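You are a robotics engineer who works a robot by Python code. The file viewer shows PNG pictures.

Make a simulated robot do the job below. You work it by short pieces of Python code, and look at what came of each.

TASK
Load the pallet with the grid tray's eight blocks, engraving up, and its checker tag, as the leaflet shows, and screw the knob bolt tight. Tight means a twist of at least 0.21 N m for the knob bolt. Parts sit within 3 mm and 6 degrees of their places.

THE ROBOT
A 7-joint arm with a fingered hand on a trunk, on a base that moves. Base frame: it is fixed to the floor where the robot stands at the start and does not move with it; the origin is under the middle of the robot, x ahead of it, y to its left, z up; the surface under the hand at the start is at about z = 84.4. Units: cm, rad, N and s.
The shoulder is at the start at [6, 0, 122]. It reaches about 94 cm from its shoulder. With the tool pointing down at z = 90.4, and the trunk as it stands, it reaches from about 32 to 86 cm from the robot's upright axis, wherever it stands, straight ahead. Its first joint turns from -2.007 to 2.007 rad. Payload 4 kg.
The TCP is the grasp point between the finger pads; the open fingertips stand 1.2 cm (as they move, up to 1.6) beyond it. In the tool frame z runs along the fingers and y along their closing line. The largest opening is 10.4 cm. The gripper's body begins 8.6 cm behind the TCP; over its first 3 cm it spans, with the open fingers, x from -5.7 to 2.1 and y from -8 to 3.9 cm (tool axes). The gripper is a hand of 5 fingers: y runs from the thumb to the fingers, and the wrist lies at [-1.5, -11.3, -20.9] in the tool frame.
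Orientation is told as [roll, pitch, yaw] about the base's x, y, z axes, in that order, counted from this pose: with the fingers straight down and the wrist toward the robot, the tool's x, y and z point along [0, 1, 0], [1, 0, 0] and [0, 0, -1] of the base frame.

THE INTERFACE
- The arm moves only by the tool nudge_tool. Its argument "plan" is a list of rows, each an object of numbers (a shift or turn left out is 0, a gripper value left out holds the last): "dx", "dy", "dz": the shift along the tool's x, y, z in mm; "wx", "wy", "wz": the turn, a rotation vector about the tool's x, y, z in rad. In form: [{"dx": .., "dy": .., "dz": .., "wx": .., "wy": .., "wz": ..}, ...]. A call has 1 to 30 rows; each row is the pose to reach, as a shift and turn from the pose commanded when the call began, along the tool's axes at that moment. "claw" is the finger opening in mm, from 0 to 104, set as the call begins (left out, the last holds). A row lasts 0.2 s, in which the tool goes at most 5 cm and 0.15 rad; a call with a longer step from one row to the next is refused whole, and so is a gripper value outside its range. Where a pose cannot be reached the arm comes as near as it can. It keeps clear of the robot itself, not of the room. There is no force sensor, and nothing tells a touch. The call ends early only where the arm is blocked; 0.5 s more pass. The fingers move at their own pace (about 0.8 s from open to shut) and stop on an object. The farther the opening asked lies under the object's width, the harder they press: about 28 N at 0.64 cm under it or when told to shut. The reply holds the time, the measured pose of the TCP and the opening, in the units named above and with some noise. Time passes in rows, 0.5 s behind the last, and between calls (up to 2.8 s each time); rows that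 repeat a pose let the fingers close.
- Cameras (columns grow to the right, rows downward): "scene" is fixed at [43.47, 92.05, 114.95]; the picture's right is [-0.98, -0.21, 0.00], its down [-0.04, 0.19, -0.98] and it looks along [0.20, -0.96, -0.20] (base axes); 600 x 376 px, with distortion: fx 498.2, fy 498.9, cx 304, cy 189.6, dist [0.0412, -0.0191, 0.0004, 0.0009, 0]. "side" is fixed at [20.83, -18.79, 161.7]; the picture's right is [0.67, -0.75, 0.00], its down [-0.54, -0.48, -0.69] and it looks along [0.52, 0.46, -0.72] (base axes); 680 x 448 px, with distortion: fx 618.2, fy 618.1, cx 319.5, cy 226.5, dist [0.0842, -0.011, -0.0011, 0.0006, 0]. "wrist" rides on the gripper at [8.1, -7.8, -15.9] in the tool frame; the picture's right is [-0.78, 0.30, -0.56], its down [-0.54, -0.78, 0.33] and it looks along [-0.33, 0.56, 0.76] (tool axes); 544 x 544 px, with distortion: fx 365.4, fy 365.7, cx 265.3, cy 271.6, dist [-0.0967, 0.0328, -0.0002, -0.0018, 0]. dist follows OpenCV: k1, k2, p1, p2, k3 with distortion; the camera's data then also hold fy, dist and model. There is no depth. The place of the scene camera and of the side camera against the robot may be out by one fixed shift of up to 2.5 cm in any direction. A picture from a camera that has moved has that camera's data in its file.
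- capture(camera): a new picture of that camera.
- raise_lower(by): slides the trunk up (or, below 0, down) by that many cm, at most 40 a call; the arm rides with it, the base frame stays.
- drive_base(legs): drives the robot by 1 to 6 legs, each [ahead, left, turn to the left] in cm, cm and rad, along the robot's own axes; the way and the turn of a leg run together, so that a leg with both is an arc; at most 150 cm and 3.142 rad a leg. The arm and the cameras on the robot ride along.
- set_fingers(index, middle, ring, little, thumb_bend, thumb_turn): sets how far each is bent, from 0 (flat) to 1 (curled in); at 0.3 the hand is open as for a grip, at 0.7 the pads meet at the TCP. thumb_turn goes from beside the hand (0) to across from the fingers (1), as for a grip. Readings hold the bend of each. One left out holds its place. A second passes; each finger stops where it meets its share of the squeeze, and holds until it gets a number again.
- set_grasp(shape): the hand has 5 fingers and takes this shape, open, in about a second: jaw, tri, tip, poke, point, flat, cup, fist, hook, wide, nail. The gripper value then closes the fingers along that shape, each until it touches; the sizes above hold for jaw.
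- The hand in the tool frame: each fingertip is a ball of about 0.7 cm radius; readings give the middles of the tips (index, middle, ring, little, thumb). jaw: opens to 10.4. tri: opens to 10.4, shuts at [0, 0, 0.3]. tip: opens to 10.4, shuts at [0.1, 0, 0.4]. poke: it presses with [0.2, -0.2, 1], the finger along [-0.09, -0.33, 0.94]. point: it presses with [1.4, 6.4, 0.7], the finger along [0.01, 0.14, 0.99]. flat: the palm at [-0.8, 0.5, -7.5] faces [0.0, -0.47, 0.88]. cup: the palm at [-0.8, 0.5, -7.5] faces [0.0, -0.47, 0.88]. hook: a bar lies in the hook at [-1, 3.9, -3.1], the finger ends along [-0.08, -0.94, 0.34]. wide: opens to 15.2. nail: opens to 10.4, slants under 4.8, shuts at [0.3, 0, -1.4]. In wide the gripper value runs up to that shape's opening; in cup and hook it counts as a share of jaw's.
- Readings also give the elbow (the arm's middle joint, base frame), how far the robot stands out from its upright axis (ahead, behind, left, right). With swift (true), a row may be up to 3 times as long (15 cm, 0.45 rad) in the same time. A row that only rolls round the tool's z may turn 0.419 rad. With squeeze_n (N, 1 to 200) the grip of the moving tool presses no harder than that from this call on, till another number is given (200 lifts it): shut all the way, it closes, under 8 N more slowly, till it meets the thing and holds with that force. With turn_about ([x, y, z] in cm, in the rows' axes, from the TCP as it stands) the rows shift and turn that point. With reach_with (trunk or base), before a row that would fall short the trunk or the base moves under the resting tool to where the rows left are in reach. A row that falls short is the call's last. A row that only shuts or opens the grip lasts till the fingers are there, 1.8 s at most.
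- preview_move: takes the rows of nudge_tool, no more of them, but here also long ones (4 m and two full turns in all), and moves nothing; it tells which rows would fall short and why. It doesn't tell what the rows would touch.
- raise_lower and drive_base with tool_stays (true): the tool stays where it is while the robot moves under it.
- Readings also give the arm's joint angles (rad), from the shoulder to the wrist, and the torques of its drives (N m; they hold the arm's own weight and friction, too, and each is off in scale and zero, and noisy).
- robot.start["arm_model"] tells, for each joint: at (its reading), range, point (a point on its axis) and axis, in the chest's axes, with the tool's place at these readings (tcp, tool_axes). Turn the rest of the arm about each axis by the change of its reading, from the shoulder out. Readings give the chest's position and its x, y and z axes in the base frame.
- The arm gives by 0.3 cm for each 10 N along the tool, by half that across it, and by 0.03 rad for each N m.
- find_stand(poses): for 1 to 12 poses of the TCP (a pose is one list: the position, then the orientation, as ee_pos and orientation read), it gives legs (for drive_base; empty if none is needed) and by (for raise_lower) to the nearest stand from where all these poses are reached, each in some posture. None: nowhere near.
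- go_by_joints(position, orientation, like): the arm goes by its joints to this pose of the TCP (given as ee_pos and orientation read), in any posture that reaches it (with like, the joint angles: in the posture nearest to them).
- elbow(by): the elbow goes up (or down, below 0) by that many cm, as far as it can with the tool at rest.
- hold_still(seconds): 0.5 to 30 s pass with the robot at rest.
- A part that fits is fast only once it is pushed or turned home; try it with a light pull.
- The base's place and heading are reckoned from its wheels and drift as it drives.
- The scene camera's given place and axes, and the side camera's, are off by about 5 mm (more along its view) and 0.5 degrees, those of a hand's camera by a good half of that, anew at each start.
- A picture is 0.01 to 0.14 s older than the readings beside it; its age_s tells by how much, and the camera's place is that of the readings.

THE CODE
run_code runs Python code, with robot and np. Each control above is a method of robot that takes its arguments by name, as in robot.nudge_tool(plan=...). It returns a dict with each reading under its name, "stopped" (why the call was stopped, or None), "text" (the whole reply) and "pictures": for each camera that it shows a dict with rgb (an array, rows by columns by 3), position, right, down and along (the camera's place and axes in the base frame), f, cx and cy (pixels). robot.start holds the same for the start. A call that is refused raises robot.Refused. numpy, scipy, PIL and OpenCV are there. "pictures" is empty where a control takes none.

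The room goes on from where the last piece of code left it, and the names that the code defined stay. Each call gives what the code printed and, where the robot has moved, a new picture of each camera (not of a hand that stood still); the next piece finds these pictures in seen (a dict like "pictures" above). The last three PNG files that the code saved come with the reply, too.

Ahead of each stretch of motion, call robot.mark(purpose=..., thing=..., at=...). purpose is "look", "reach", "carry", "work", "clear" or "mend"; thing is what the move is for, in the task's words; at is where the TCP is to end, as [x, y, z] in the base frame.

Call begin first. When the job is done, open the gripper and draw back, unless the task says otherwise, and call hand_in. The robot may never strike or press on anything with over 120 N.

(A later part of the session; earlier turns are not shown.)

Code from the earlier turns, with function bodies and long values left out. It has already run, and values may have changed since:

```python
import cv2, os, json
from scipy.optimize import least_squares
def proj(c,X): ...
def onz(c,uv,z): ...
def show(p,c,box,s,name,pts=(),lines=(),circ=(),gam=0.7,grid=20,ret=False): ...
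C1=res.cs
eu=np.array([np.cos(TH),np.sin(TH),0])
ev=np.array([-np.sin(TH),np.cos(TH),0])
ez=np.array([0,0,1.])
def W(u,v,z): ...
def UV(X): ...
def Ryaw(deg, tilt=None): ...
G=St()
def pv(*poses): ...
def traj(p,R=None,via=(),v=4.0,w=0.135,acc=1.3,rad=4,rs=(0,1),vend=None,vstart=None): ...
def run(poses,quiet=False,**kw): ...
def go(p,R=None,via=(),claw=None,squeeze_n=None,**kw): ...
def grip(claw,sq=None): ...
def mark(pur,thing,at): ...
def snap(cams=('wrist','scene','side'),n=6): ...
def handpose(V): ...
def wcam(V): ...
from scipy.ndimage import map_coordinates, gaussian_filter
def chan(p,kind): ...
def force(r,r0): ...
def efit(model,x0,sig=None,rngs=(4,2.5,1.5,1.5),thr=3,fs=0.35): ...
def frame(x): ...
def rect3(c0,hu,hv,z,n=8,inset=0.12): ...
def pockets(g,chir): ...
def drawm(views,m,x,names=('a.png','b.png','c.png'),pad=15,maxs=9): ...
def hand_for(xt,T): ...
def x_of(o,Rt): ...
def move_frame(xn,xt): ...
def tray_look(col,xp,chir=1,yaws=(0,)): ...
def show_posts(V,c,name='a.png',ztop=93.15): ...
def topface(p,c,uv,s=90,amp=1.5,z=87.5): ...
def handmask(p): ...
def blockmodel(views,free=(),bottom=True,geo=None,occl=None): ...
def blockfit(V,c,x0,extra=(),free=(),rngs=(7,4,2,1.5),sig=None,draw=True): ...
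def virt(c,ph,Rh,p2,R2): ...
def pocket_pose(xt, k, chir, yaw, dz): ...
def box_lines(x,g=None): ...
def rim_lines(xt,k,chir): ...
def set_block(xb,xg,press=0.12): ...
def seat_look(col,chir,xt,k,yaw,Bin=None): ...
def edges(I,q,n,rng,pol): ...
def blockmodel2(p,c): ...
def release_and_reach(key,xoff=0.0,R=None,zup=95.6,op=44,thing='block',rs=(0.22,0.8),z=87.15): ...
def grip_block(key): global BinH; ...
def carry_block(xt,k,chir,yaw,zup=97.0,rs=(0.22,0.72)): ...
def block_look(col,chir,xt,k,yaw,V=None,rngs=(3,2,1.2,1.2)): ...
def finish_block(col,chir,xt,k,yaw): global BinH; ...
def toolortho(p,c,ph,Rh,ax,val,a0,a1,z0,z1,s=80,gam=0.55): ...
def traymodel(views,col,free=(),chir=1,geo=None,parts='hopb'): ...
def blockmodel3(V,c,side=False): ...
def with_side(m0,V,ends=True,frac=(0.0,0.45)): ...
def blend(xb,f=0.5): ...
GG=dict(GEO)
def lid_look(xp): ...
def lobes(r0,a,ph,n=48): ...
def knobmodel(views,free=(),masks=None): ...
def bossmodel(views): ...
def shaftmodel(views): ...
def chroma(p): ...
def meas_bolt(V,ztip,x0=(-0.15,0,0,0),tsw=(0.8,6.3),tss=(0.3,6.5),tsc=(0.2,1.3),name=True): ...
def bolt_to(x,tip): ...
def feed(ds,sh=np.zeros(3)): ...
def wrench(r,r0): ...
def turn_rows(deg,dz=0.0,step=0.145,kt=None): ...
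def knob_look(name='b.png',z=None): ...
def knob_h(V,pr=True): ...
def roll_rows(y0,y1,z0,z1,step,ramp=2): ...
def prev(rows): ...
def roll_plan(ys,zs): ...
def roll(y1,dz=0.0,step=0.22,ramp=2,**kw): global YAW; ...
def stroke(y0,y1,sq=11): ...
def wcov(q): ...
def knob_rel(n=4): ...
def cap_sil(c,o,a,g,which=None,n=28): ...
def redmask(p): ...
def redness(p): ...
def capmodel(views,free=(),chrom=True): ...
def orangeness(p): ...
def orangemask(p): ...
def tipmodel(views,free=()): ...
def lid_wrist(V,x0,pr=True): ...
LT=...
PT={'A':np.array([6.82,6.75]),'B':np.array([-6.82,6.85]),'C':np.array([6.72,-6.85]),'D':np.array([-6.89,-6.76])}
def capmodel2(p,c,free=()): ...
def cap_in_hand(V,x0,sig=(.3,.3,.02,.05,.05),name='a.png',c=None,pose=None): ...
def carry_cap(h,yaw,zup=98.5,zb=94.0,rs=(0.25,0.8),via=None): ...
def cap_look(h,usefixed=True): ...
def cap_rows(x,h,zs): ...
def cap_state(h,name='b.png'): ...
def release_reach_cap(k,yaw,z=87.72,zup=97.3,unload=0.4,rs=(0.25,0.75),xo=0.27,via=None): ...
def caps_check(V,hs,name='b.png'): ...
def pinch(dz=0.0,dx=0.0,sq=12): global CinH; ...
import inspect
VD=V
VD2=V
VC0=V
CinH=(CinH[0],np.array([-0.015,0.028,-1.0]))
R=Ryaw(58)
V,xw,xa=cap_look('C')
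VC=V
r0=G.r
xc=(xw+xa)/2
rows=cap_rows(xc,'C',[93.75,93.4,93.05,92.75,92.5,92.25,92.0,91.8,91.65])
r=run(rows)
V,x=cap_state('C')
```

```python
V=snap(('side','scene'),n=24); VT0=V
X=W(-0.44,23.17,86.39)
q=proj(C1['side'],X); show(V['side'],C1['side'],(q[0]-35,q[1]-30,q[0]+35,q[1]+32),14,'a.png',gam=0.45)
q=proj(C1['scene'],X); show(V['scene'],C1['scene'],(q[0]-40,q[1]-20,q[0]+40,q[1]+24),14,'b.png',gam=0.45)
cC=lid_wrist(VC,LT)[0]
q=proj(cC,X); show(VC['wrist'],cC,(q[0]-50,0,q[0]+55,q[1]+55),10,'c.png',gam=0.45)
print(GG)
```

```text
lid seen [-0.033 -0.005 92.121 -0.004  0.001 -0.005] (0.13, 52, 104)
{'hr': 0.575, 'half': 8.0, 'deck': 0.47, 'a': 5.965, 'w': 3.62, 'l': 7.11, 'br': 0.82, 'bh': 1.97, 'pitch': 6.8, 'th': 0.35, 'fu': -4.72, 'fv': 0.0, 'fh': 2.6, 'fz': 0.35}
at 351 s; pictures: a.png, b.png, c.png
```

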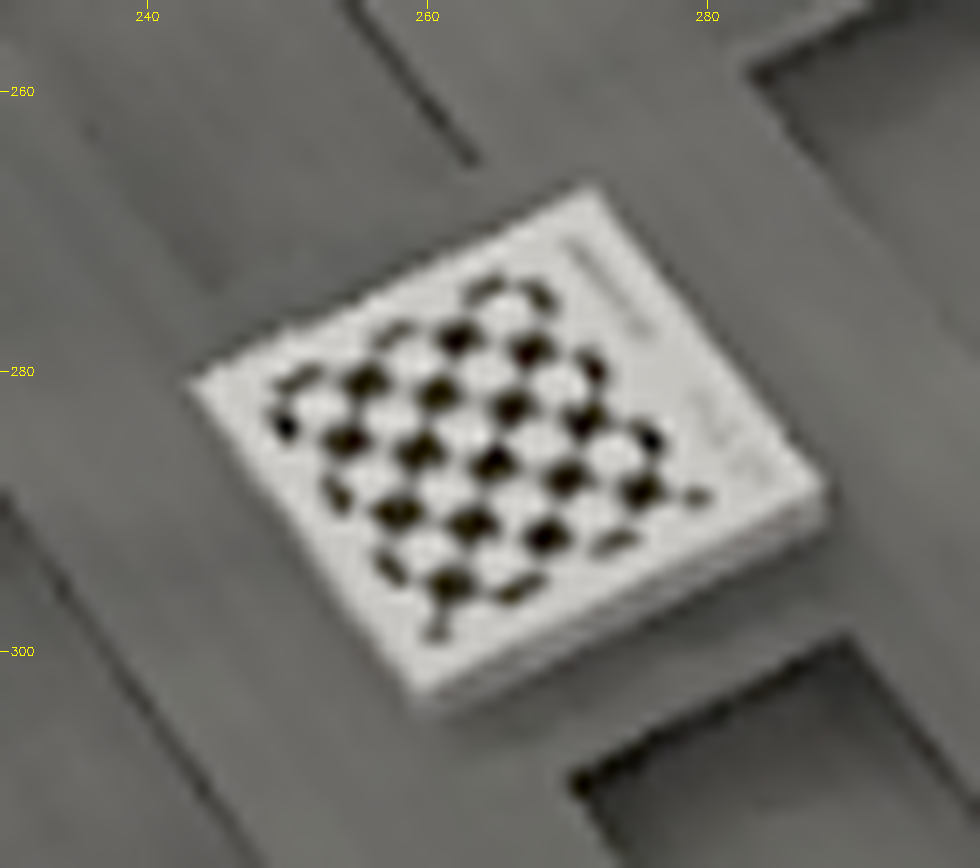

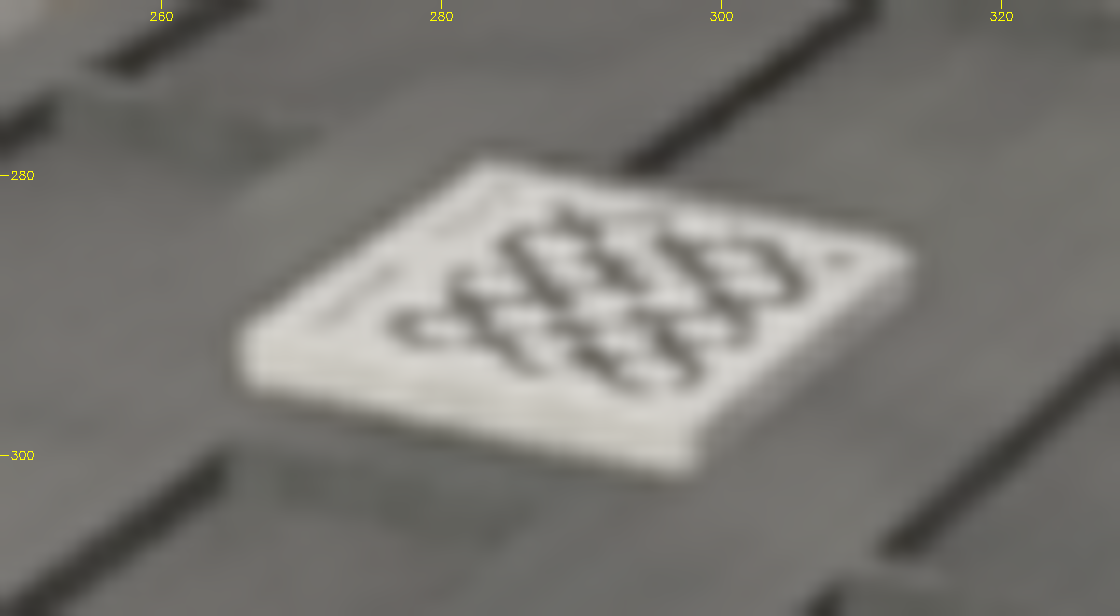

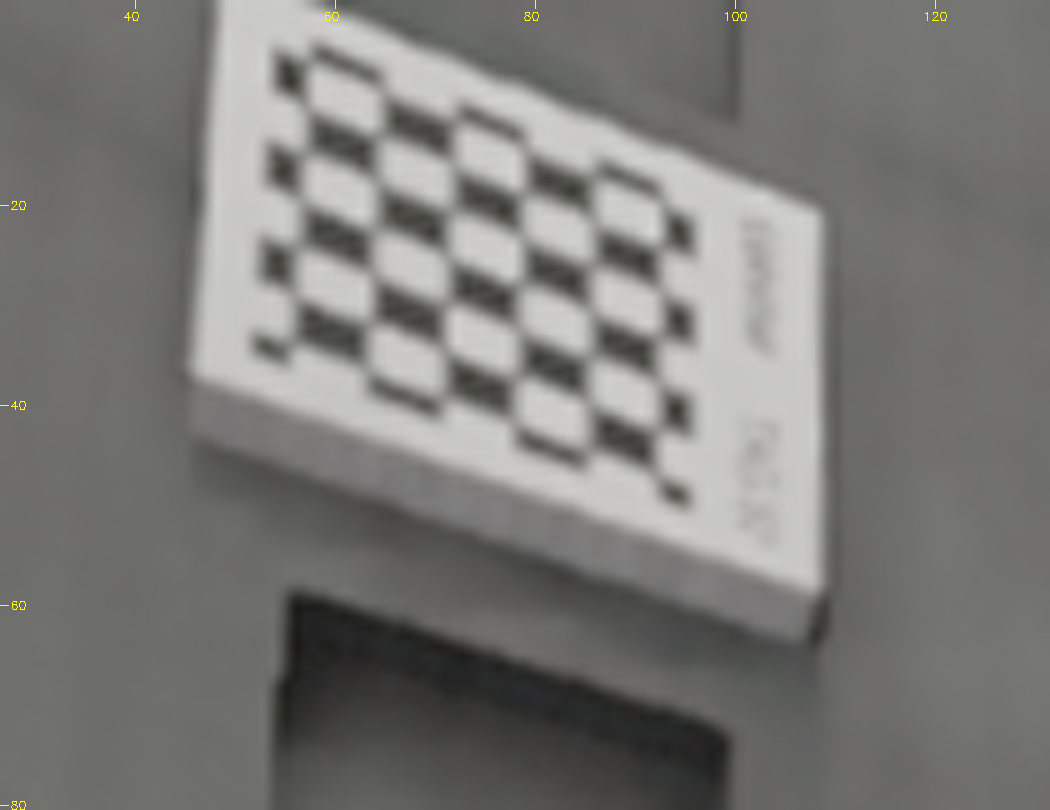

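```python
def gray(p): return p['f32'].mean(2) if p['f32'].ndim==3 else p['f32']
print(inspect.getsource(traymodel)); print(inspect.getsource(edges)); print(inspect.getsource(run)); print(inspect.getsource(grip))
print(type(G.log),len(G.log),type(G.log[0]))
def rr(e): return e if isinstance(e,dict) else [a for a in e if isinstance(a,dict)][0]
seenw=set()
for e in G.log:
    r=rr(e)
    if r.get('shape')=='tri' and r['width']>3.3:
        k=round(r['width']*3)
        if k in seenw: continue
        seenw.add(k); print(r['time'],r['width'],r['fingertips'])
```

```text
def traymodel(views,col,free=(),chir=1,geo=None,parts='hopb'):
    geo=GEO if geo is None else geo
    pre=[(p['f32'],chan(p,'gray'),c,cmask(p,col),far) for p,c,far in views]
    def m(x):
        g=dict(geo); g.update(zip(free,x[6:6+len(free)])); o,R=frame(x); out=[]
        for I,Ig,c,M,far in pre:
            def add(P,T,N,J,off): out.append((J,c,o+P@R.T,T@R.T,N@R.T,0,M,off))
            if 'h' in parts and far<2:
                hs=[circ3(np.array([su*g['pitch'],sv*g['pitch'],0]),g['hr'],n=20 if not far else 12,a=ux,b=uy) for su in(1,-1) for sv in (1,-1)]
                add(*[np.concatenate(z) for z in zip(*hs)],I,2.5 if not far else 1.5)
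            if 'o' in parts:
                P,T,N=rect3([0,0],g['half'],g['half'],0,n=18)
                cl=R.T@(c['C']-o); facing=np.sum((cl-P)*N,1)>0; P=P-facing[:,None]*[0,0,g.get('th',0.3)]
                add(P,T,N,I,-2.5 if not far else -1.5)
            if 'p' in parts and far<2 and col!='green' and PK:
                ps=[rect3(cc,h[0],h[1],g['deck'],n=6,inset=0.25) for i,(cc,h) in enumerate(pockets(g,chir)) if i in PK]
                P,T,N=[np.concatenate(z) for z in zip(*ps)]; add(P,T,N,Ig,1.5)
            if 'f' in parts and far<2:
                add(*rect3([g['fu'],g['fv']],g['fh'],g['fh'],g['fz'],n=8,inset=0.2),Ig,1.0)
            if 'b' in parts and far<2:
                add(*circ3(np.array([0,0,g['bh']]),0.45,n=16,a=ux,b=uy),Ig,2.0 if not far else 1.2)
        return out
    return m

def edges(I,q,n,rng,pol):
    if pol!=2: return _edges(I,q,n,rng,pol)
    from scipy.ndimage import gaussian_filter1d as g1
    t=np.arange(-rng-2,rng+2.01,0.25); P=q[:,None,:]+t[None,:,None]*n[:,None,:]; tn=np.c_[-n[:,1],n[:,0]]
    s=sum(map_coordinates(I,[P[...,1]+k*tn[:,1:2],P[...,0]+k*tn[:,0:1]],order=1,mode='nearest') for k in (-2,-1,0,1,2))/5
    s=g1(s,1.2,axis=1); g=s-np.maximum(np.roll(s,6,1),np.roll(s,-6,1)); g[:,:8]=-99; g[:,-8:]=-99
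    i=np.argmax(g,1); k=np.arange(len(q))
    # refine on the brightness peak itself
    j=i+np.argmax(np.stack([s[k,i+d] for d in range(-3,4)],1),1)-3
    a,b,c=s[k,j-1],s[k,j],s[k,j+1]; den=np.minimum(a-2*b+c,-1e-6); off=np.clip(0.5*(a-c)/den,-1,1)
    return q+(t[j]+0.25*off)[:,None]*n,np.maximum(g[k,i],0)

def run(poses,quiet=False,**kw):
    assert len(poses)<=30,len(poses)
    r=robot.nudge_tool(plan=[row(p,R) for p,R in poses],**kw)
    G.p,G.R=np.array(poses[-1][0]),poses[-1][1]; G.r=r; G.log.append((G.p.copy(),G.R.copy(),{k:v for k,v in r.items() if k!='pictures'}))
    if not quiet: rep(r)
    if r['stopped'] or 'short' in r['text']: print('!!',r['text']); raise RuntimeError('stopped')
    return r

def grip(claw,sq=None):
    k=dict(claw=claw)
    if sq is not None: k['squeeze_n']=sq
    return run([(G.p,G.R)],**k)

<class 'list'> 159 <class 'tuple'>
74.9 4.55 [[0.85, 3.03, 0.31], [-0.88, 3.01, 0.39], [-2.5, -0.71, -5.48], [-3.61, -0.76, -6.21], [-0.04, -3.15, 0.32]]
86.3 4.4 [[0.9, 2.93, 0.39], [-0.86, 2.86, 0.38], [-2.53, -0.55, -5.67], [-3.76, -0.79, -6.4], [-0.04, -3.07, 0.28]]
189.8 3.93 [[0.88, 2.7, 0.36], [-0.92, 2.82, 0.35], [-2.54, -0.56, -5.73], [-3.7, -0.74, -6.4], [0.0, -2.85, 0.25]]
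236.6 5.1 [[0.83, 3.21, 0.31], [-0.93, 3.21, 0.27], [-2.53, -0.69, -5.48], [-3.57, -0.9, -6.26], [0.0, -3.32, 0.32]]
at 351 s; pictures: none, as the robot has not moved
```

```python
TG=dict(hu=2.52,hv=2.52,th=0.6)
def tagmodel(views,free=(),sides=True):
    pre=[(chan(p,'gray'),c,M) for p,c,M in views]
    def m(x):
        g=dict(TG); g.update(zip(free,x[6:])); o,R=frame(x); out=[]
        for I,c,M in pre:
            P,T,N=rect3([0,0],g['hu'],g['hv'],0,n=12)
            out.append((I,c,o+P@R.T,T@R.T,N@R.T,0,M,-1.5))
            if sides:
                cl=R.T@(c['C']-o); d=np.sum((cl-P)*N,1)/np.linalg.norm(cl); f=getattr(m,'f',{}).setdefault(id(c),d>0.2)
                if f.any(): out.append((I,c,o+(P[f]-[0,0,g['th']])@R.T,T[f]@R.T,N[f]@R.T,0,None,0))
        return out
    m.f={}
    return m
vs=[(VT0['side'],C1['side'],None),(VT0['scene'],C1['scene'],None),(VC['wrist'],cC,None)]
m=tagmodel(vs,free=('hu','hv','th'))
xT=efit(m,[-0.44,23.17,86.39,0,0,0,2.52,2.52,0.6],sig=[.3,.3,.2,.05,.002,.002,.1,.1,.2],rngs=(2,1.5,1.2,1),thr=1.5); print(xT,efit.info)
drawm([(p,c,0) for p,c,_ in vs],m,xT,maxs=14)
for v_ in vs:
    m1=tagmodel([v_],free=('hu','hv','th')); print(efit(m1,xT,sig=[.3,.3,.01,.05,.002,.002,.1,.1,.2],rngs=(2,1.5,1.2,1),thr=1.5),efit.info)
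for Vx in (VD,VD2,VC):
    c=wcam(Vx); m2=traymodel([(Vx['wrist'],c,0)],'green',geo=GG,parts='of',free=('fu','fv','fh','fz'))
    print(efit(m2,np.r_[LT,-4.72,0,2.6,.35],sig=[.2,.2,.05,.01,.002,.002,.1,.1,.1,.1],rngs=(4,3,2,1.5),thr=1.5),efit.info)
```

```text
[-0.478 23.024 86.393 -0.007  0.    -0.002  2.517  2.489  0.566] (0.18, 154, 204)
[-0.461 23.129 86.393 -0.008  0.    -0.002  2.519  2.498  0.015] (0.04, 72, 72)
[-0.556 22.844 86.393 -0.005  0.    -0.002  2.555  2.336  0.704] (0.05, 60, 72)
[-0.269 23.013 86.393 -0.01   0.    -0.002  2.5    2.49   0.596] (0.05, 56, 60)
[ 0.031  0.068 92.071 -0.009 -0.001 -0.    -4.768  0.07   2.55   0.327] (0.12, 69, 104)
[ 0.013  0.029 92.049 -0.008 -0.001  0.    -4.716  0.033  2.603  0.342] (0.05, 69, 104)
[-0.07  -0.008 92.157 -0.005 -0.001 -0.003 -4.668 -0.013  2.588  0.341] (0.08, 53, 104)
at 351 s; pictures: a.png, b.png, c.png
```

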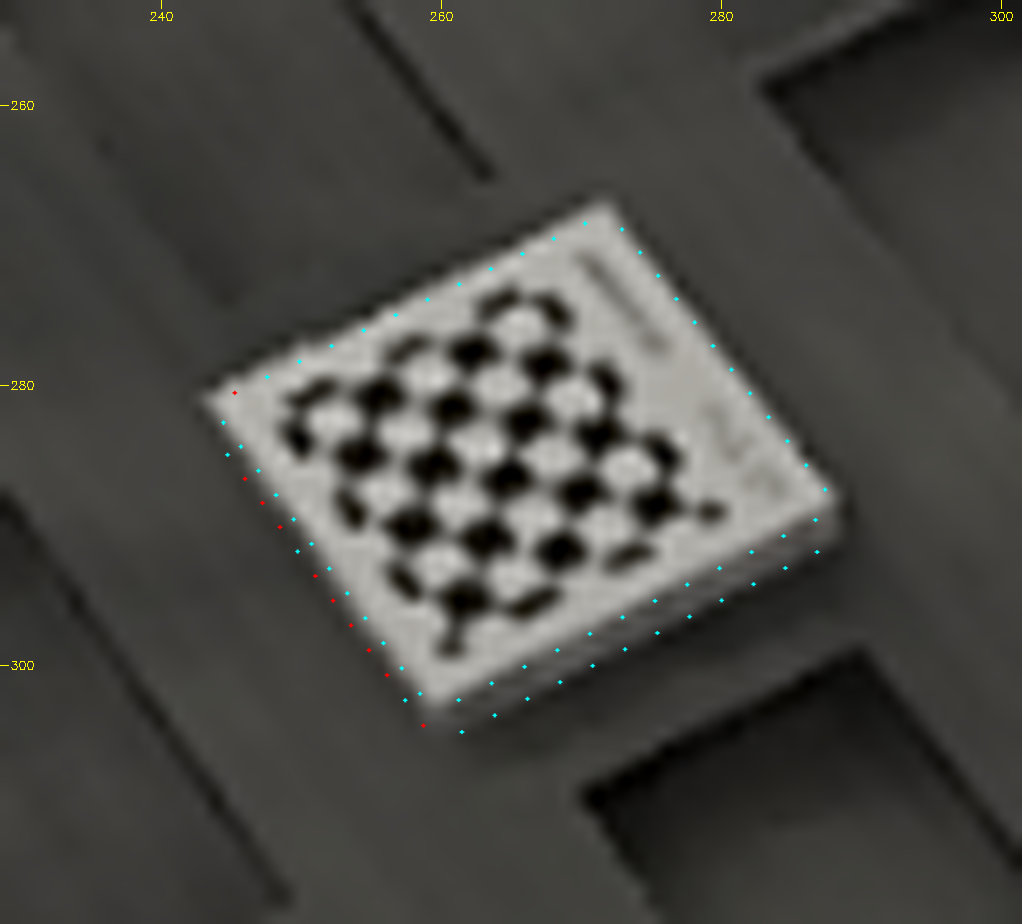

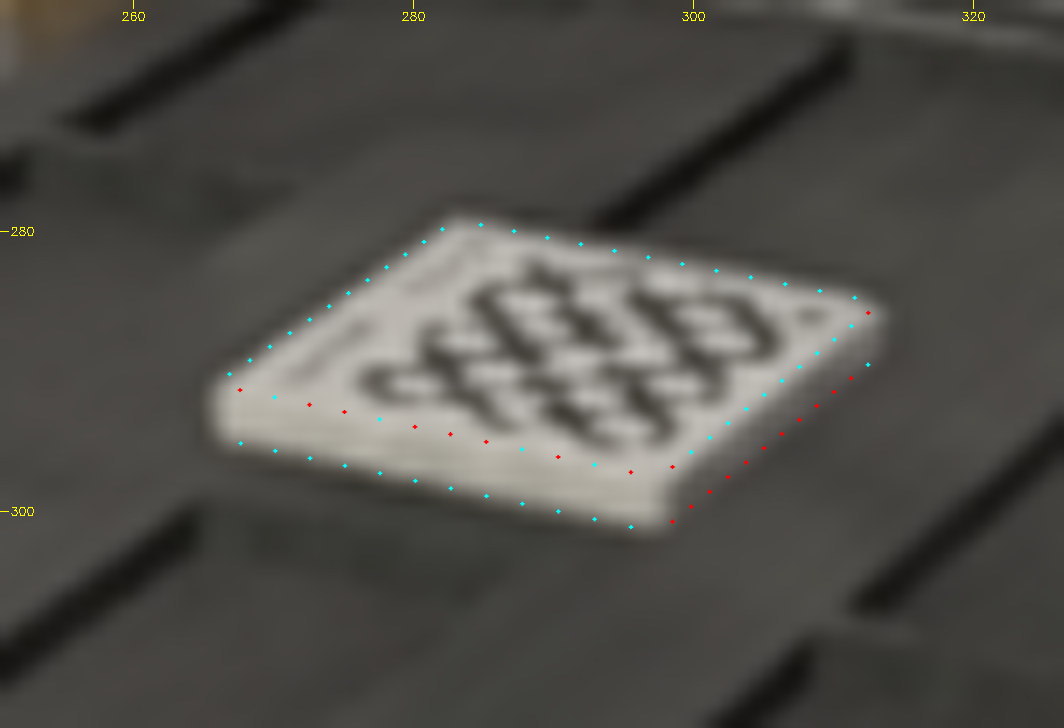

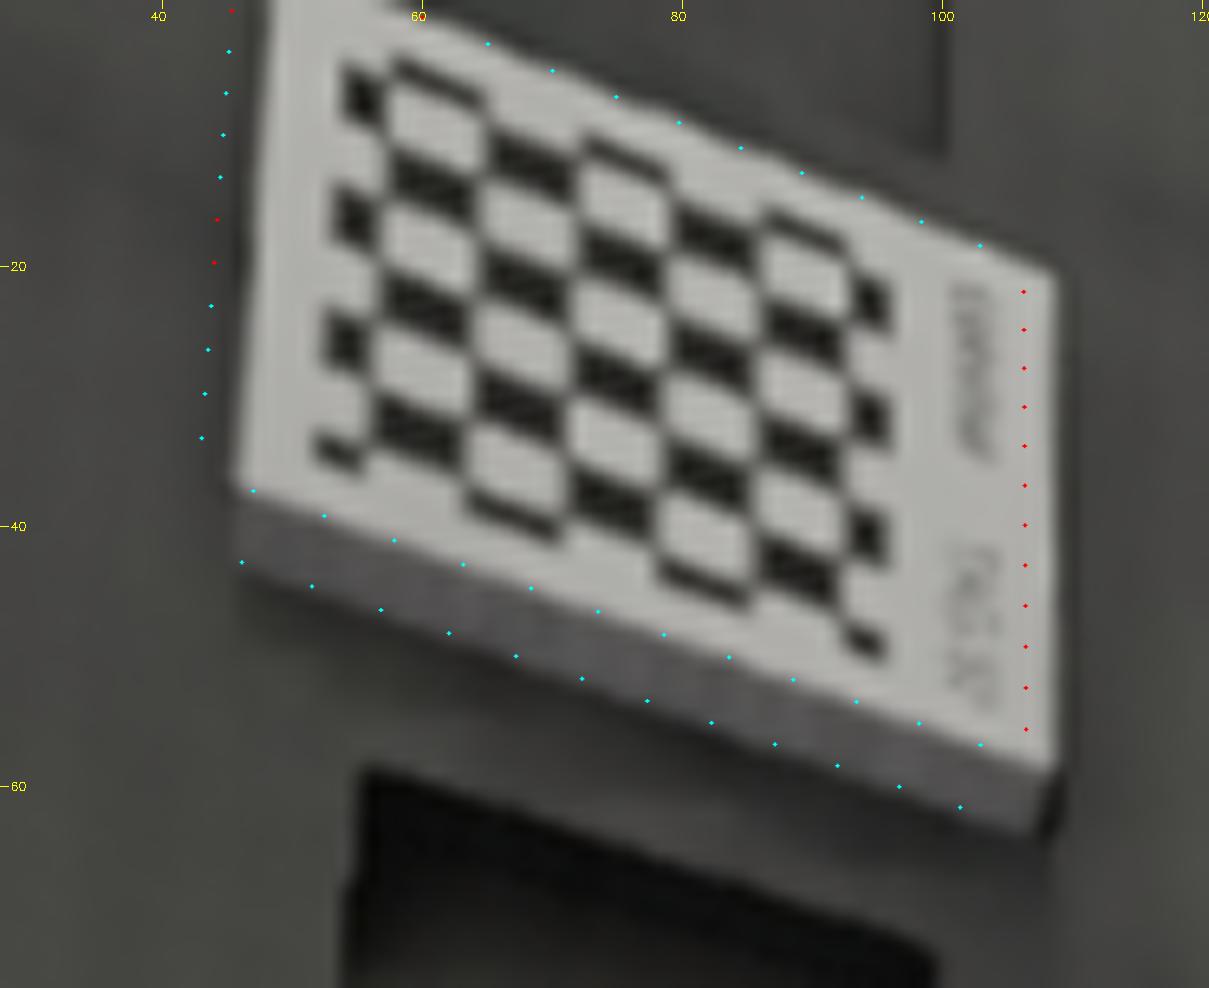

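```python
TG=dict(hu=2.5,hv=2.5,th=0.6)
Rt_=Ryaw(-90.45); pT=W(-0.42,23.2,90.5)
via=[np.r_[G.p[:2],98.3],W(1.5,14.5,98.3)]
T=traj(pT,Rt_,via=via,rad=2.5,rs=(0.1,0.97),v=3.8,acc=1.1,w=0.14); print(len(T))
for p,R in T: print(np.round(UV(p),1),round(np.degrees(np.arctan2(R[:,1]@ev,R[:,1]@eu))),end=' | ')
print(pv(*T))
print(pv((W(3,10,98),Ryaw(-20)),(pT,Rt_),(W(-0.42,23.2,86.8),Rt_),(W(-0.42,23.2,97),Rt_),(W(-4.7,0,97),Rt_),(W(-4.7,0,93),Rt_)))
print(G.r['joint angles'],G.r["joints allow a turn about the tool's z of"])
```

```text
24
[ 6.8 -6.7 94. ] 58 | [ 6.8 -6.6 95.9] 58 | [ 6.7 -6.1 97.7] 54 | [ 6.3 -4.6 98.3] 46 | [ 5.9 -2.9 98.3] 38 | [ 5.4 -1.2 98.3] 31 | [ 5.   0.5 98.3] 23 | [ 4.6  2.2 98.3] 15 | [ 4.2  3.8 98.3] 7 | [ 3.8  5.5 98.3] -1 | [ 3.3  7.2 98.3] -9 | [ 2.9  8.9 98.3] -16 | [ 2.5 10.5 98.3] -24 | [ 2.1 12.2 98.3] -32 | [ 1.7 13.9 98. ] -40 | [ 1.3 15.4 97.4] -48 | [ 1.  16.7 96.3] -56 | [ 0.7 18.  95.2] -64 | [ 0.4 19.3 94. ] -71 | [ 0.2 20.5 92.9] -79 | [-0.  21.4 92.1] -85 | [-0.2 22.1 91.5] -89 | [-0.3 22.8 90.9] -90 | [-0.4 23.2 90.5] -90 | every row is in reach
every row is in reach
[0.878, 1.136, 0.864, 1.67, -0.431, 0.283, -0.894] [1.396, -2.618]
at 351 s; pictures: scene, wrist, side
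```

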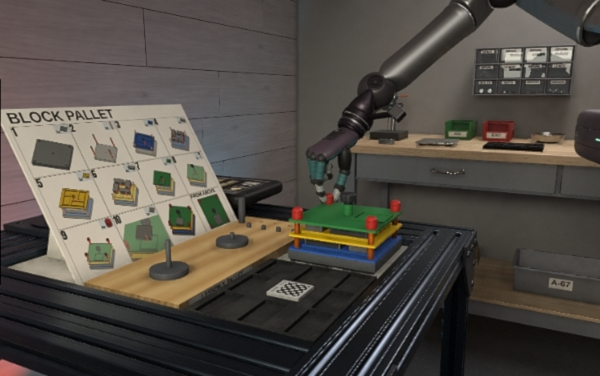

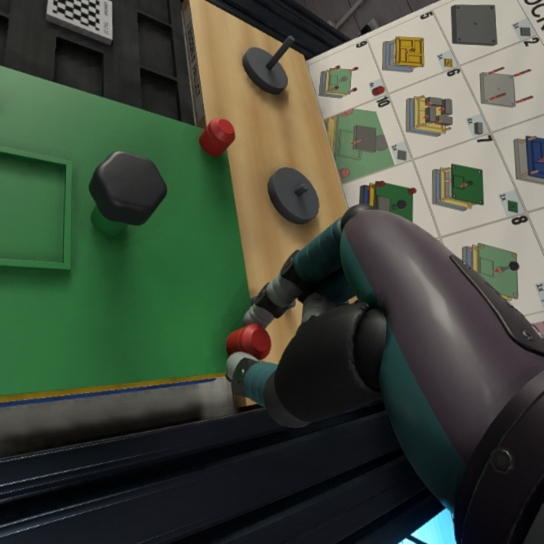

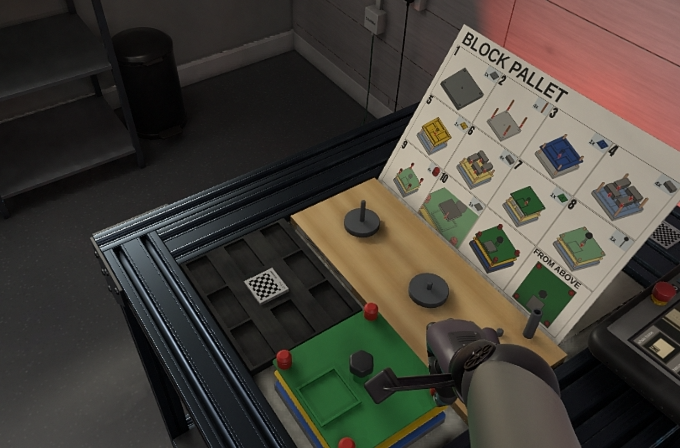

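```python
mark('clear','red cap',np.r_[G.p[:2],98.3])
run([(G.p+[0,0,0.32],G.R),(G.p+[0,0,0.4],G.R)],claw=29)
mark('reach','checker tag',W(-0.42,23.2,86.9))
via=[np.r_[G.p[:2],98.3],W(1.5,14.5,98.3)]
r=go(pT,Rt_,via=via,rad=2.5,rs=(0.1,0.97),v=3.8,acc=1.1,w=0.14)
r=robot.set_grasp(shape='tri'); G.r=r; print(r['fingertips'],UV(np.array(r['ee_pos'])))
V=snap(n=12); VT1=V
caps_check(V,'ABCD','b.png')
c=wcam(V); q=proj(c,W(-0.46,23.1,86.39)); show(V['wrist'],c,(q[0]-90,q[1]-90,q[0]+90,q[1]+90),6,'a.png',gam=0.6)
```

```text
t 352.4 cmd [ 6.82  -6.653 93.573] err(uvz) [-0.057  0.015  0.064] rot [ 0.003 -0.001  0.003] w 3.09 
t 358.4 cmd [-0.42 23.2  90.5 ] err(uvz) [ 0.036 -0.16  -0.095] rot [-0.003 -0.003  0.003] w 3.09 
[[0.79, 5.75, 0.29], [-1.02, 5.66, 0.53], [-2.46, -0.73, -5.44], [-3.63, -0.77, -6.19], [0.0, -5.84, 0.17]] [-0.422 23.146 90.46 ]
A [ 6.838  6.868 91.92  -0.022  0.001] (0.12, 33, 72) off [0.018 0.118]
B [-6.795  6.926 91.965 -0.027 -0.048] (0.15, 58, 72) off [0.025 0.076]
C [ 6.834 -6.774 91.882 -0.025 -0.001] (0.08, 49, 72) off [0.114 0.076]
D [-6.91  -6.774 92.046 -0.01   0.001] (0.11, 34, 72) off [-0.02  -0.014]
at 359 s; pictures: scene, wrist, side, b.png, a.png
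```

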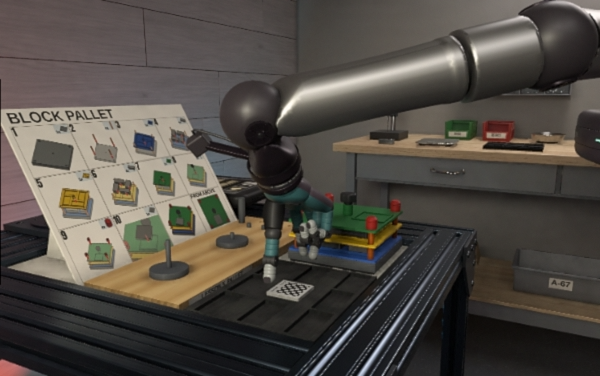

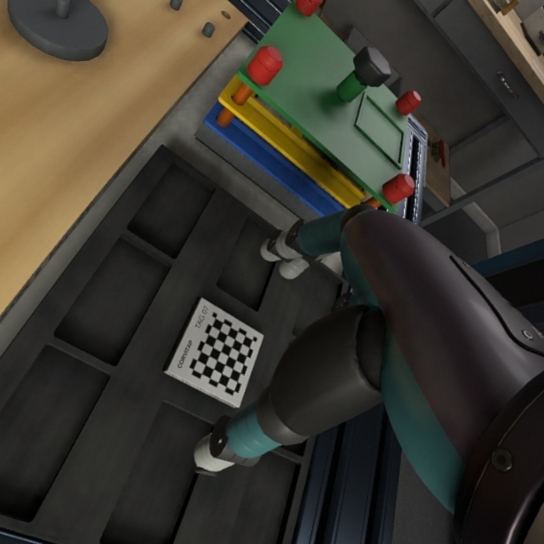

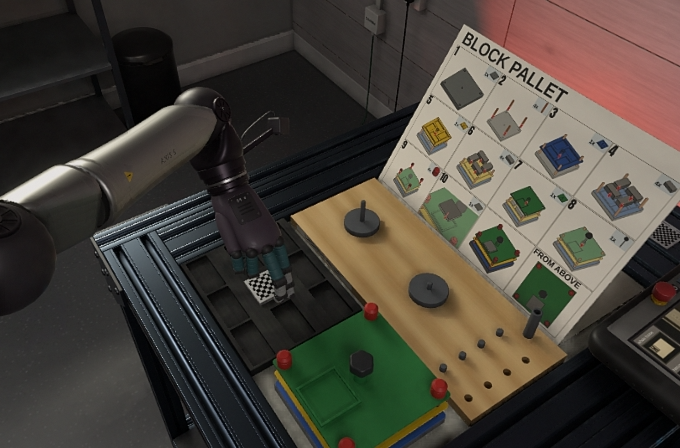

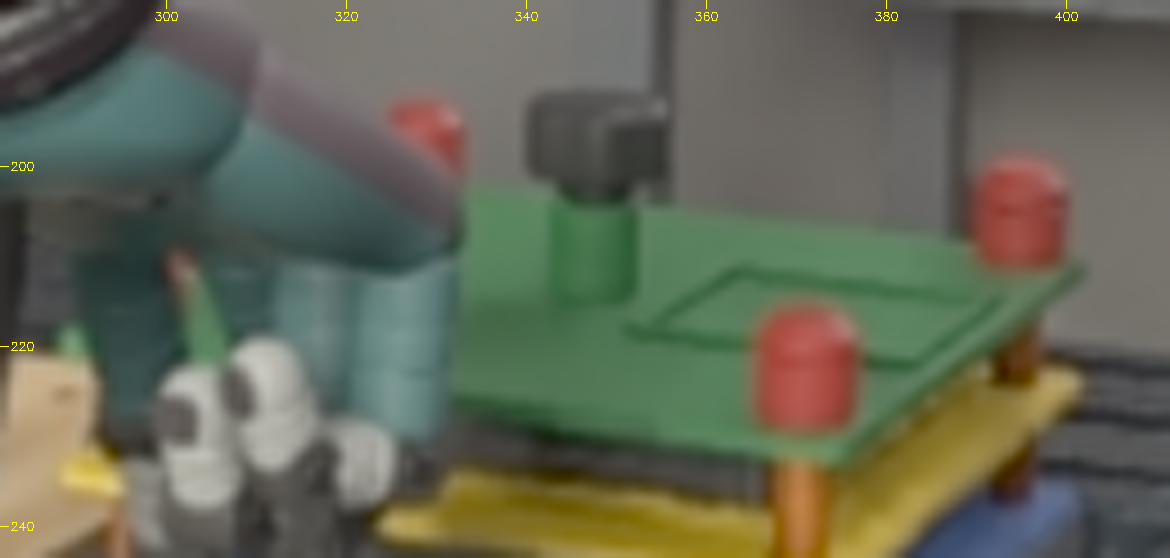

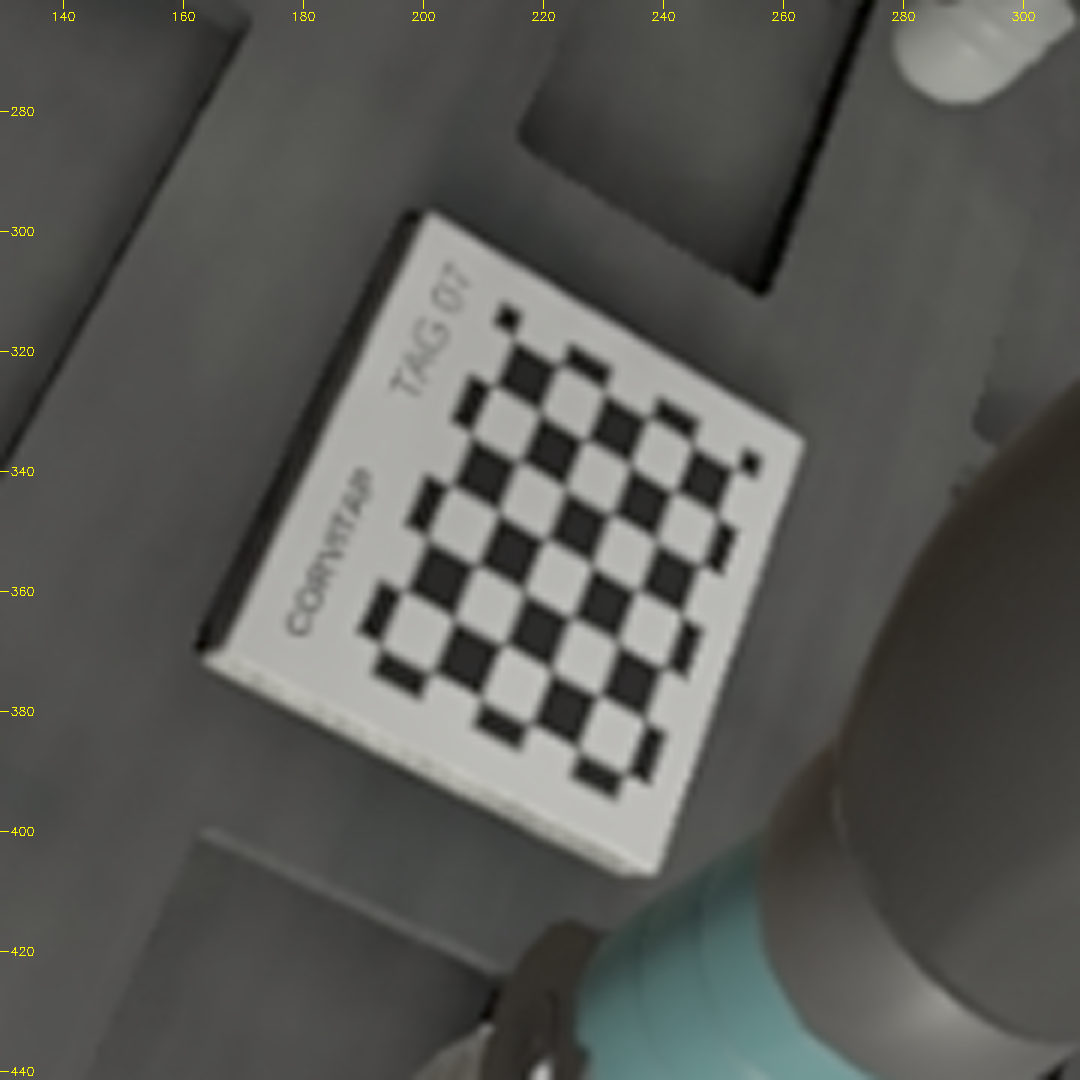

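```python
c=wcam(V); ph,Rh=handpose(V); print(UV(ph))
I=chan(V['wrist'],'gray').astype(np.float32)
# outline: top edges on -v, -u, +u ; bottom edge on +v
def tagout(I,c):
    def m(x):
        o,R=frame(x); P,T,N=rect3([0,0],x[6],x[7],0,n=14); P=P-(N[:,1]>0.5)[:,None]*[0,0,0.6]
        return [(I,c,o+P@R.T,T@R.T,N@R.T,0,None,0)]
    return m
m=tagout(I,c); x=efit(m,[-0.46,23.1,86.39,-0.008,0,0,2.5,2.5],sig=[.3,.3,.01,.05,.002,.002,.1,.1],rngs=(4,2,1.5,1.2),thr=3); print(x,efit.info)
o,R=frame(x)
g8=cv2.resize(np.clip(I/I[290:410,160:265].max()*255,0,255).astype(np.uint8)[280:420,150:280],None,fx=5,fy=5,interpolation=cv2.INTER_CUBIC)
ok,cs=cv2.findChessboardCornersSB(g8,(6,7),flags=cv2.CALIB_CB_EXHAUSTIVE|cv2.CALIB_CB_ACCURACY); print(ok)
if ok:
    q=(cs[:,0]+0.5)/5-0.5+[150,280]
    L=np.array([R.T@(onz(c,a,x[2])-o) for a in q]); print(np.round(L[:,:2].reshape(7,6,2),2))
```

```text
[-0.394 23.043 90.416]
[-0.377 23.053 86.39  -0.003 -0.    -0.     2.51   2.513] (0.04, 56, 56)
True
[[[-1.82  1.75]
  [-1.23  1.76]
  [-0.65  1.75]
  [-0.06  1.75]
  [ 0.52  1.75]
  [ 1.11  1.75]]

 [[-1.82  1.17]
  [-1.24  1.17]
  [-0.65  1.17]
  [-0.07  1.17]
  [ 0.52  1.17]
  [ 1.1   1.17]]

 [[-1.81  0.59]
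  [-1.24  0.58]
  [-0.65  0.59]
  [-0.06  0.58]
  [ 0.52  0.58]
  [ 1.11  0.58]]

 [[-1.82 -0.02]
  [-1.24 -0.01]
  [-0.66 -0.01]
  [-0.07 -0.01]
  [ 0.51 -0.01]
  [ 1.1  -0.01]]

 [[-1.82 -0.6 ]
  [-1.24 -0.6 ]
  [-0.65 -0.6 ]
  [-0.06 -0.6 ]
  [ 0.52 -0.6 ]
  [ 1.11 -0.6 ]]

 [[-1.82 -1.19]
  [-1.24 -1.18]
  [-0.65 -1.19]
  [-0.07 -1.18]
  [ 0.52 -1.19]
  [ 1.1  -1.19]]

 [[-1.82 -1.77]
  [-1.25 -1.76]
  [-0.66 -1.77]
  [-0.07 -1.77]
  [ 0.52 -1.77]
  [ 1.11 -1.77]]]
at 359 s; pictures: none, as the robot has not moved
```

```python
CK=np.array([[-0.354+0.5835*(i-2.5),-0.005+0.5835*(j-3),0] for j in range(7) for i in range(6)])
def tagfit(p,c,x0,sig=(1,1,1,.2,.2,.2),name=None,its=3):
    I=chan(p,'gray').astype(np.float32); x=np.array(x0,float); S=4
    Iu=cv2.resize(I,None,fx=S,fy=S,interpolation=cv2.INTER_CUBIC)
    par=np.array([1 if (i+j)%2==0 else -1 for j in range(7) for i in range(6)])
    def score(x):
        o,R=frame(x); v=[]
        for a,b in ((1,1),(-1,-1),(1,-1),(-1,1)):
            q=proj(c,o+(CK+[0.22*a,0.22*b,0])@R.T); v.append(map_coordinates(I,[q[:,1],q[:,0]],order=1,mode='nearest'))
        return v
    # coarse search
    best=None
    for du in np.arange(-.4,.41,.08):
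        for dv in np.arange(-.4,.41,.08):
            y=x+[du,dv,0,0,0,0]; v=score(y); s=np.sum(par*(v[0]+v[1]-v[2]-v[3]))*tagfit.sgn
            if best is None or s>best[0]: best=(s,y)
    x=best[1]
    for it in range(its):
        o,R=frame(x); q=proj(c,o+CK@R.T); v=score(x)
        con=np.where(par*tagfit.sgn>0,np.minimum(v[0],v[1])-np.maximum(v[2],v[3]),np.minimum(v[2],v[3])-np.maximum(v[0],v[1])); ok=con>0.55*np.percentile(con,85)
        qq=cv2.cornerSubPix(Iu,((q+0.5)*S-0.5).astype(np.float32).reshape(-1,1,2).copy(),(14,14),(-1,-1),(3,40,0.001))[:,0]; qq=(qq+0.5)/S-0.5
        ok&=np.linalg.norm(qq-q,axis=1)<(2.5 if it==0 else 0.8)
        def res(y):
            o,R=frame(y); return np.r_[(proj(c,o+CK[ok]@R.T)-qq[ok]).ravel(),(y-x0)/np.array(sig)*0.1]
        s=least_squares(res,x,loss='soft_l1',f_scale=0.15,x_scale='jac'); x=s.x
    tagfit.info=(int(ok.sum()),round(float(np.std(s.fun[:-6])),3)); tagfit.q=(qq,ok); tagfit.sd=np.sqrt(np.diag(np.linalg.inv(s.jac.T@s.jac)))*0.08
    return x
tagfit.sgn=1
o,R=frame(x); qa=proj(c,o+(CK[0]+[.25,.25,0])@R.T); qb=proj(c,o+(CK[0]+[.25,-.25,0])@R.T)
tagfit.sgn=1 if I[int(qa[1]),int(qa[0])]>I[int(qb[1]),int(qb[0])] else -1
xt0=tagfit(V['wrist'],c,x[:6],sig=(1,1,1,.2,.002,.002)); print(xt0,tagfit.info,tagfit.sd)
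xf=tagfit(V['wrist'],c,x[:6]); print(xf,tagfit.info,tagfit.sd)
print('tag in tool',Rh.T@(W(*xt0[:3])-ph))
d=W(*x[:3])-ph
pg=G.p+np.r_[d[:2],0]+G.R@np.array([0.03,0.03,0]); pg[2]=87.05
print(UV(pg))
r=go(pg,G.R,claw=62,v=1.2,acc=0.5); print(r['fingertips'])
V=snap(n=12); VT2=V; c=wcam(V); ph,Rh=handpose(V)
xt=tagfit(V['wrist'],c,xt0,sig=(1,1,1,.2,.002,.002)); print(xt,tagfit.info,tagfit.sd,'tag in tool',Rh.T@(W(*xt[:3])-ph))
q=proj(c,W(-0.46,23.1,86.39)); show(V['wrist'],c,(q[0]-90,q[1]-100,q[0]+90,q[1]+100),5,'a.png',gam=0.6)
q=proj(C1['scene'],W(-0.46,23.1,86.39)); show(V['scene'],C1['scene'],(q[0]-40,q[1]-30,q[0]+40,q[1]+24),14,'b.png',gam=0.45)
```

```text
[-0.31  23.12  86.572 -0.003 -0.001  0.002] (41, 0.153) [0.006 0.006 0.015 0.001 0.001 0.001]
[-0.313 23.117 86.565 -0.002 -0.002  0.005] (41, 0.152) [0.007 0.006 0.017 0.001 0.003 0.002]
tag in tool [ 0.07  -0.085  3.844]
[-0.373 23.181 87.05 ]
t 361.0 cmd [-0.373 23.181 87.05 ] err(uvz) [-0.029 -0.061  0.148] rot [-0.006 -0.003  0.004] w 6.17 
[[0.86, 3.73, 0.38], [-0.92, 3.73, 0.33], [-2.46, -0.73, -5.44], [-3.59, -0.85, -6.06], [-0.04, -3.91, 0.32]]
[-0.37  23.178 86.586 -0.002 -0.004  0.003] (42, 0.095) [0.006 0.005 0.012 0.001 0.001 0.001] tag in tool [ 0.029 -0.062  0.611]
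at 361 s; pictures: scene, wrist, side, a.png, b.png
```

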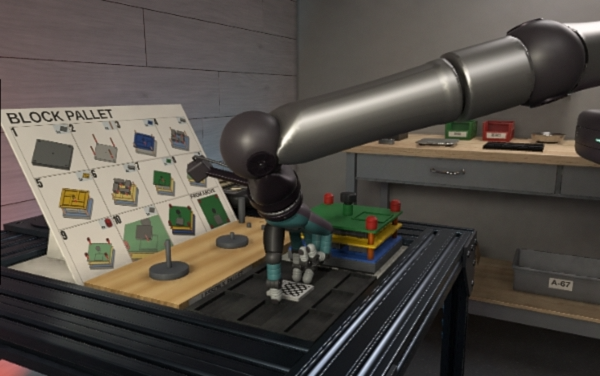

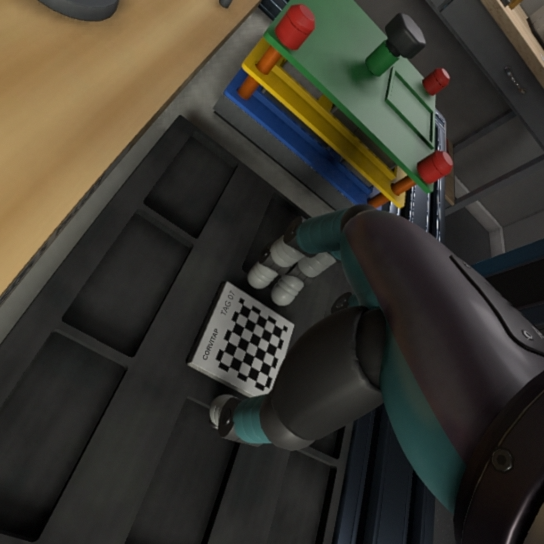

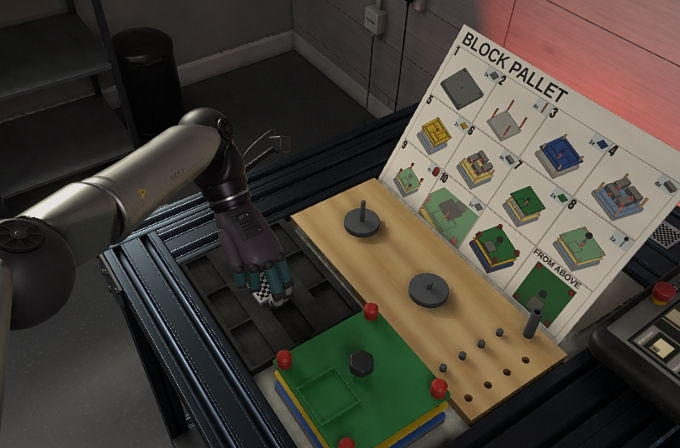

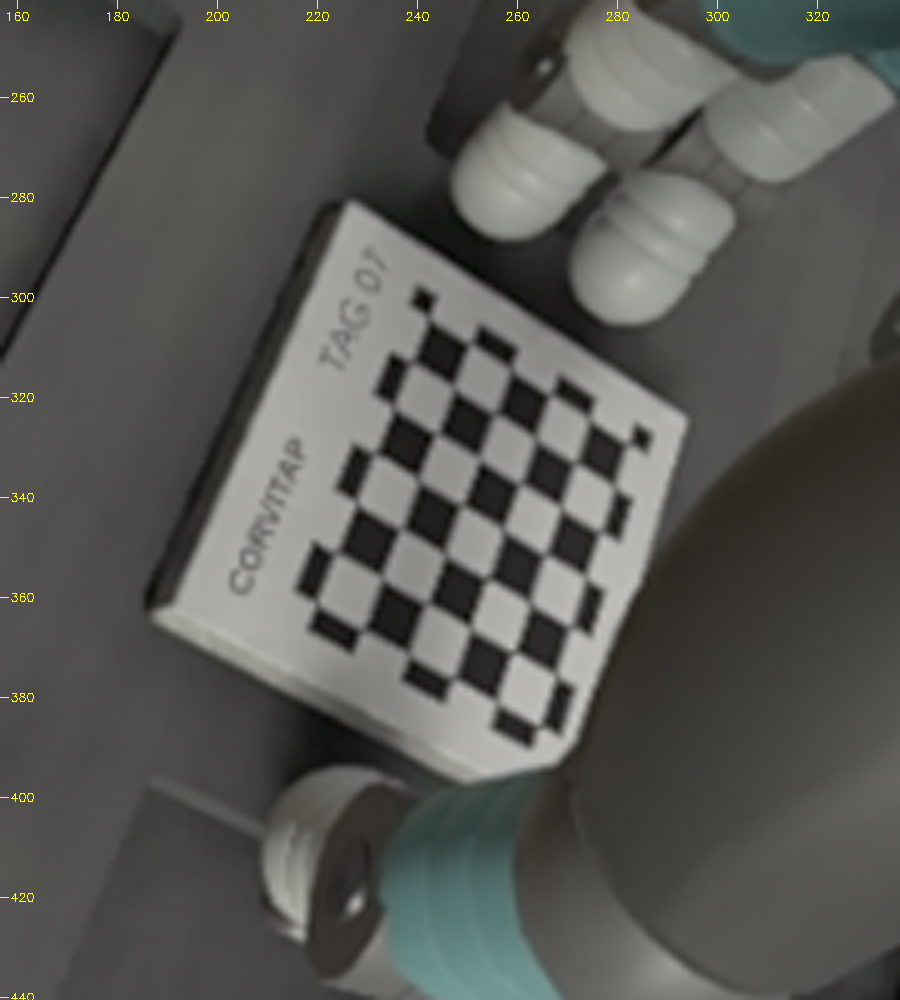

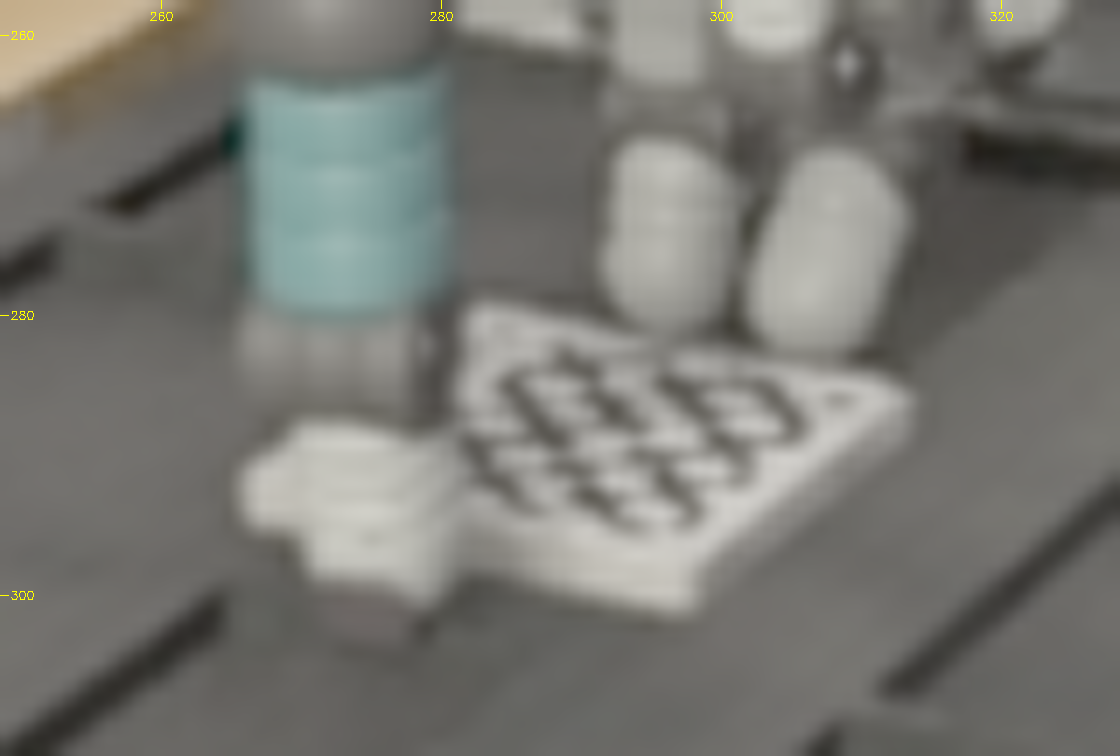

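```python
tips=np.array(G.r['fingertips'])
def ballsil(c,X,r,n=24):
    d=X-c['C']; d/=np.linalg.norm(d); a=np.cross(d,ez); a/=np.linalg.norm(a); b=np.cross(d,a); t=np.linspace(0,2*np.pi,n+1)[:,None]
    return X+r*(np.cos(t)*a+np.sin(t)*b)
def sq(x,z=0,h=2.5):
    o,R=frame(x); return o+np.array([[h,h,z],[h,-h,z],[-h,-h,z],[-h,h,z],[h,h,z]])@R.T
xs=np.array([-0.46,23.1,86.39,-0.005,0,0])
cs_=C1['scene']; L=[ballsil(cs_,ph+Rh@tips[i],0.72) for i in (0,1,4)]+[sq(xs),sq(xs,-0.6)]
q=proj(cs_,W(-0.46,23.1,86.39)); show(V['scene'],cs_,(q[0]-30,q[1]-22,q[0]+30,q[1]+20),18,'b.png',gam=0.5,lines=L)
L=[ballsil(c,ph+Rh@tips[i],0.72) for i in (0,1,4)]+[sq(xt),sq(xt,-0.6)]
q=proj(c,W(-0.46,23.1,86.39)); show(V['wrist'],c,(q[0]-70,q[1]-90,q[0]+70,q[1]+95),6,'a.png',gam=0.6,lines=L)
print(UV(ph))
```

```text
[-0.402 23.119 87.198]
at 361 s; pictures: b.png, a.png
```

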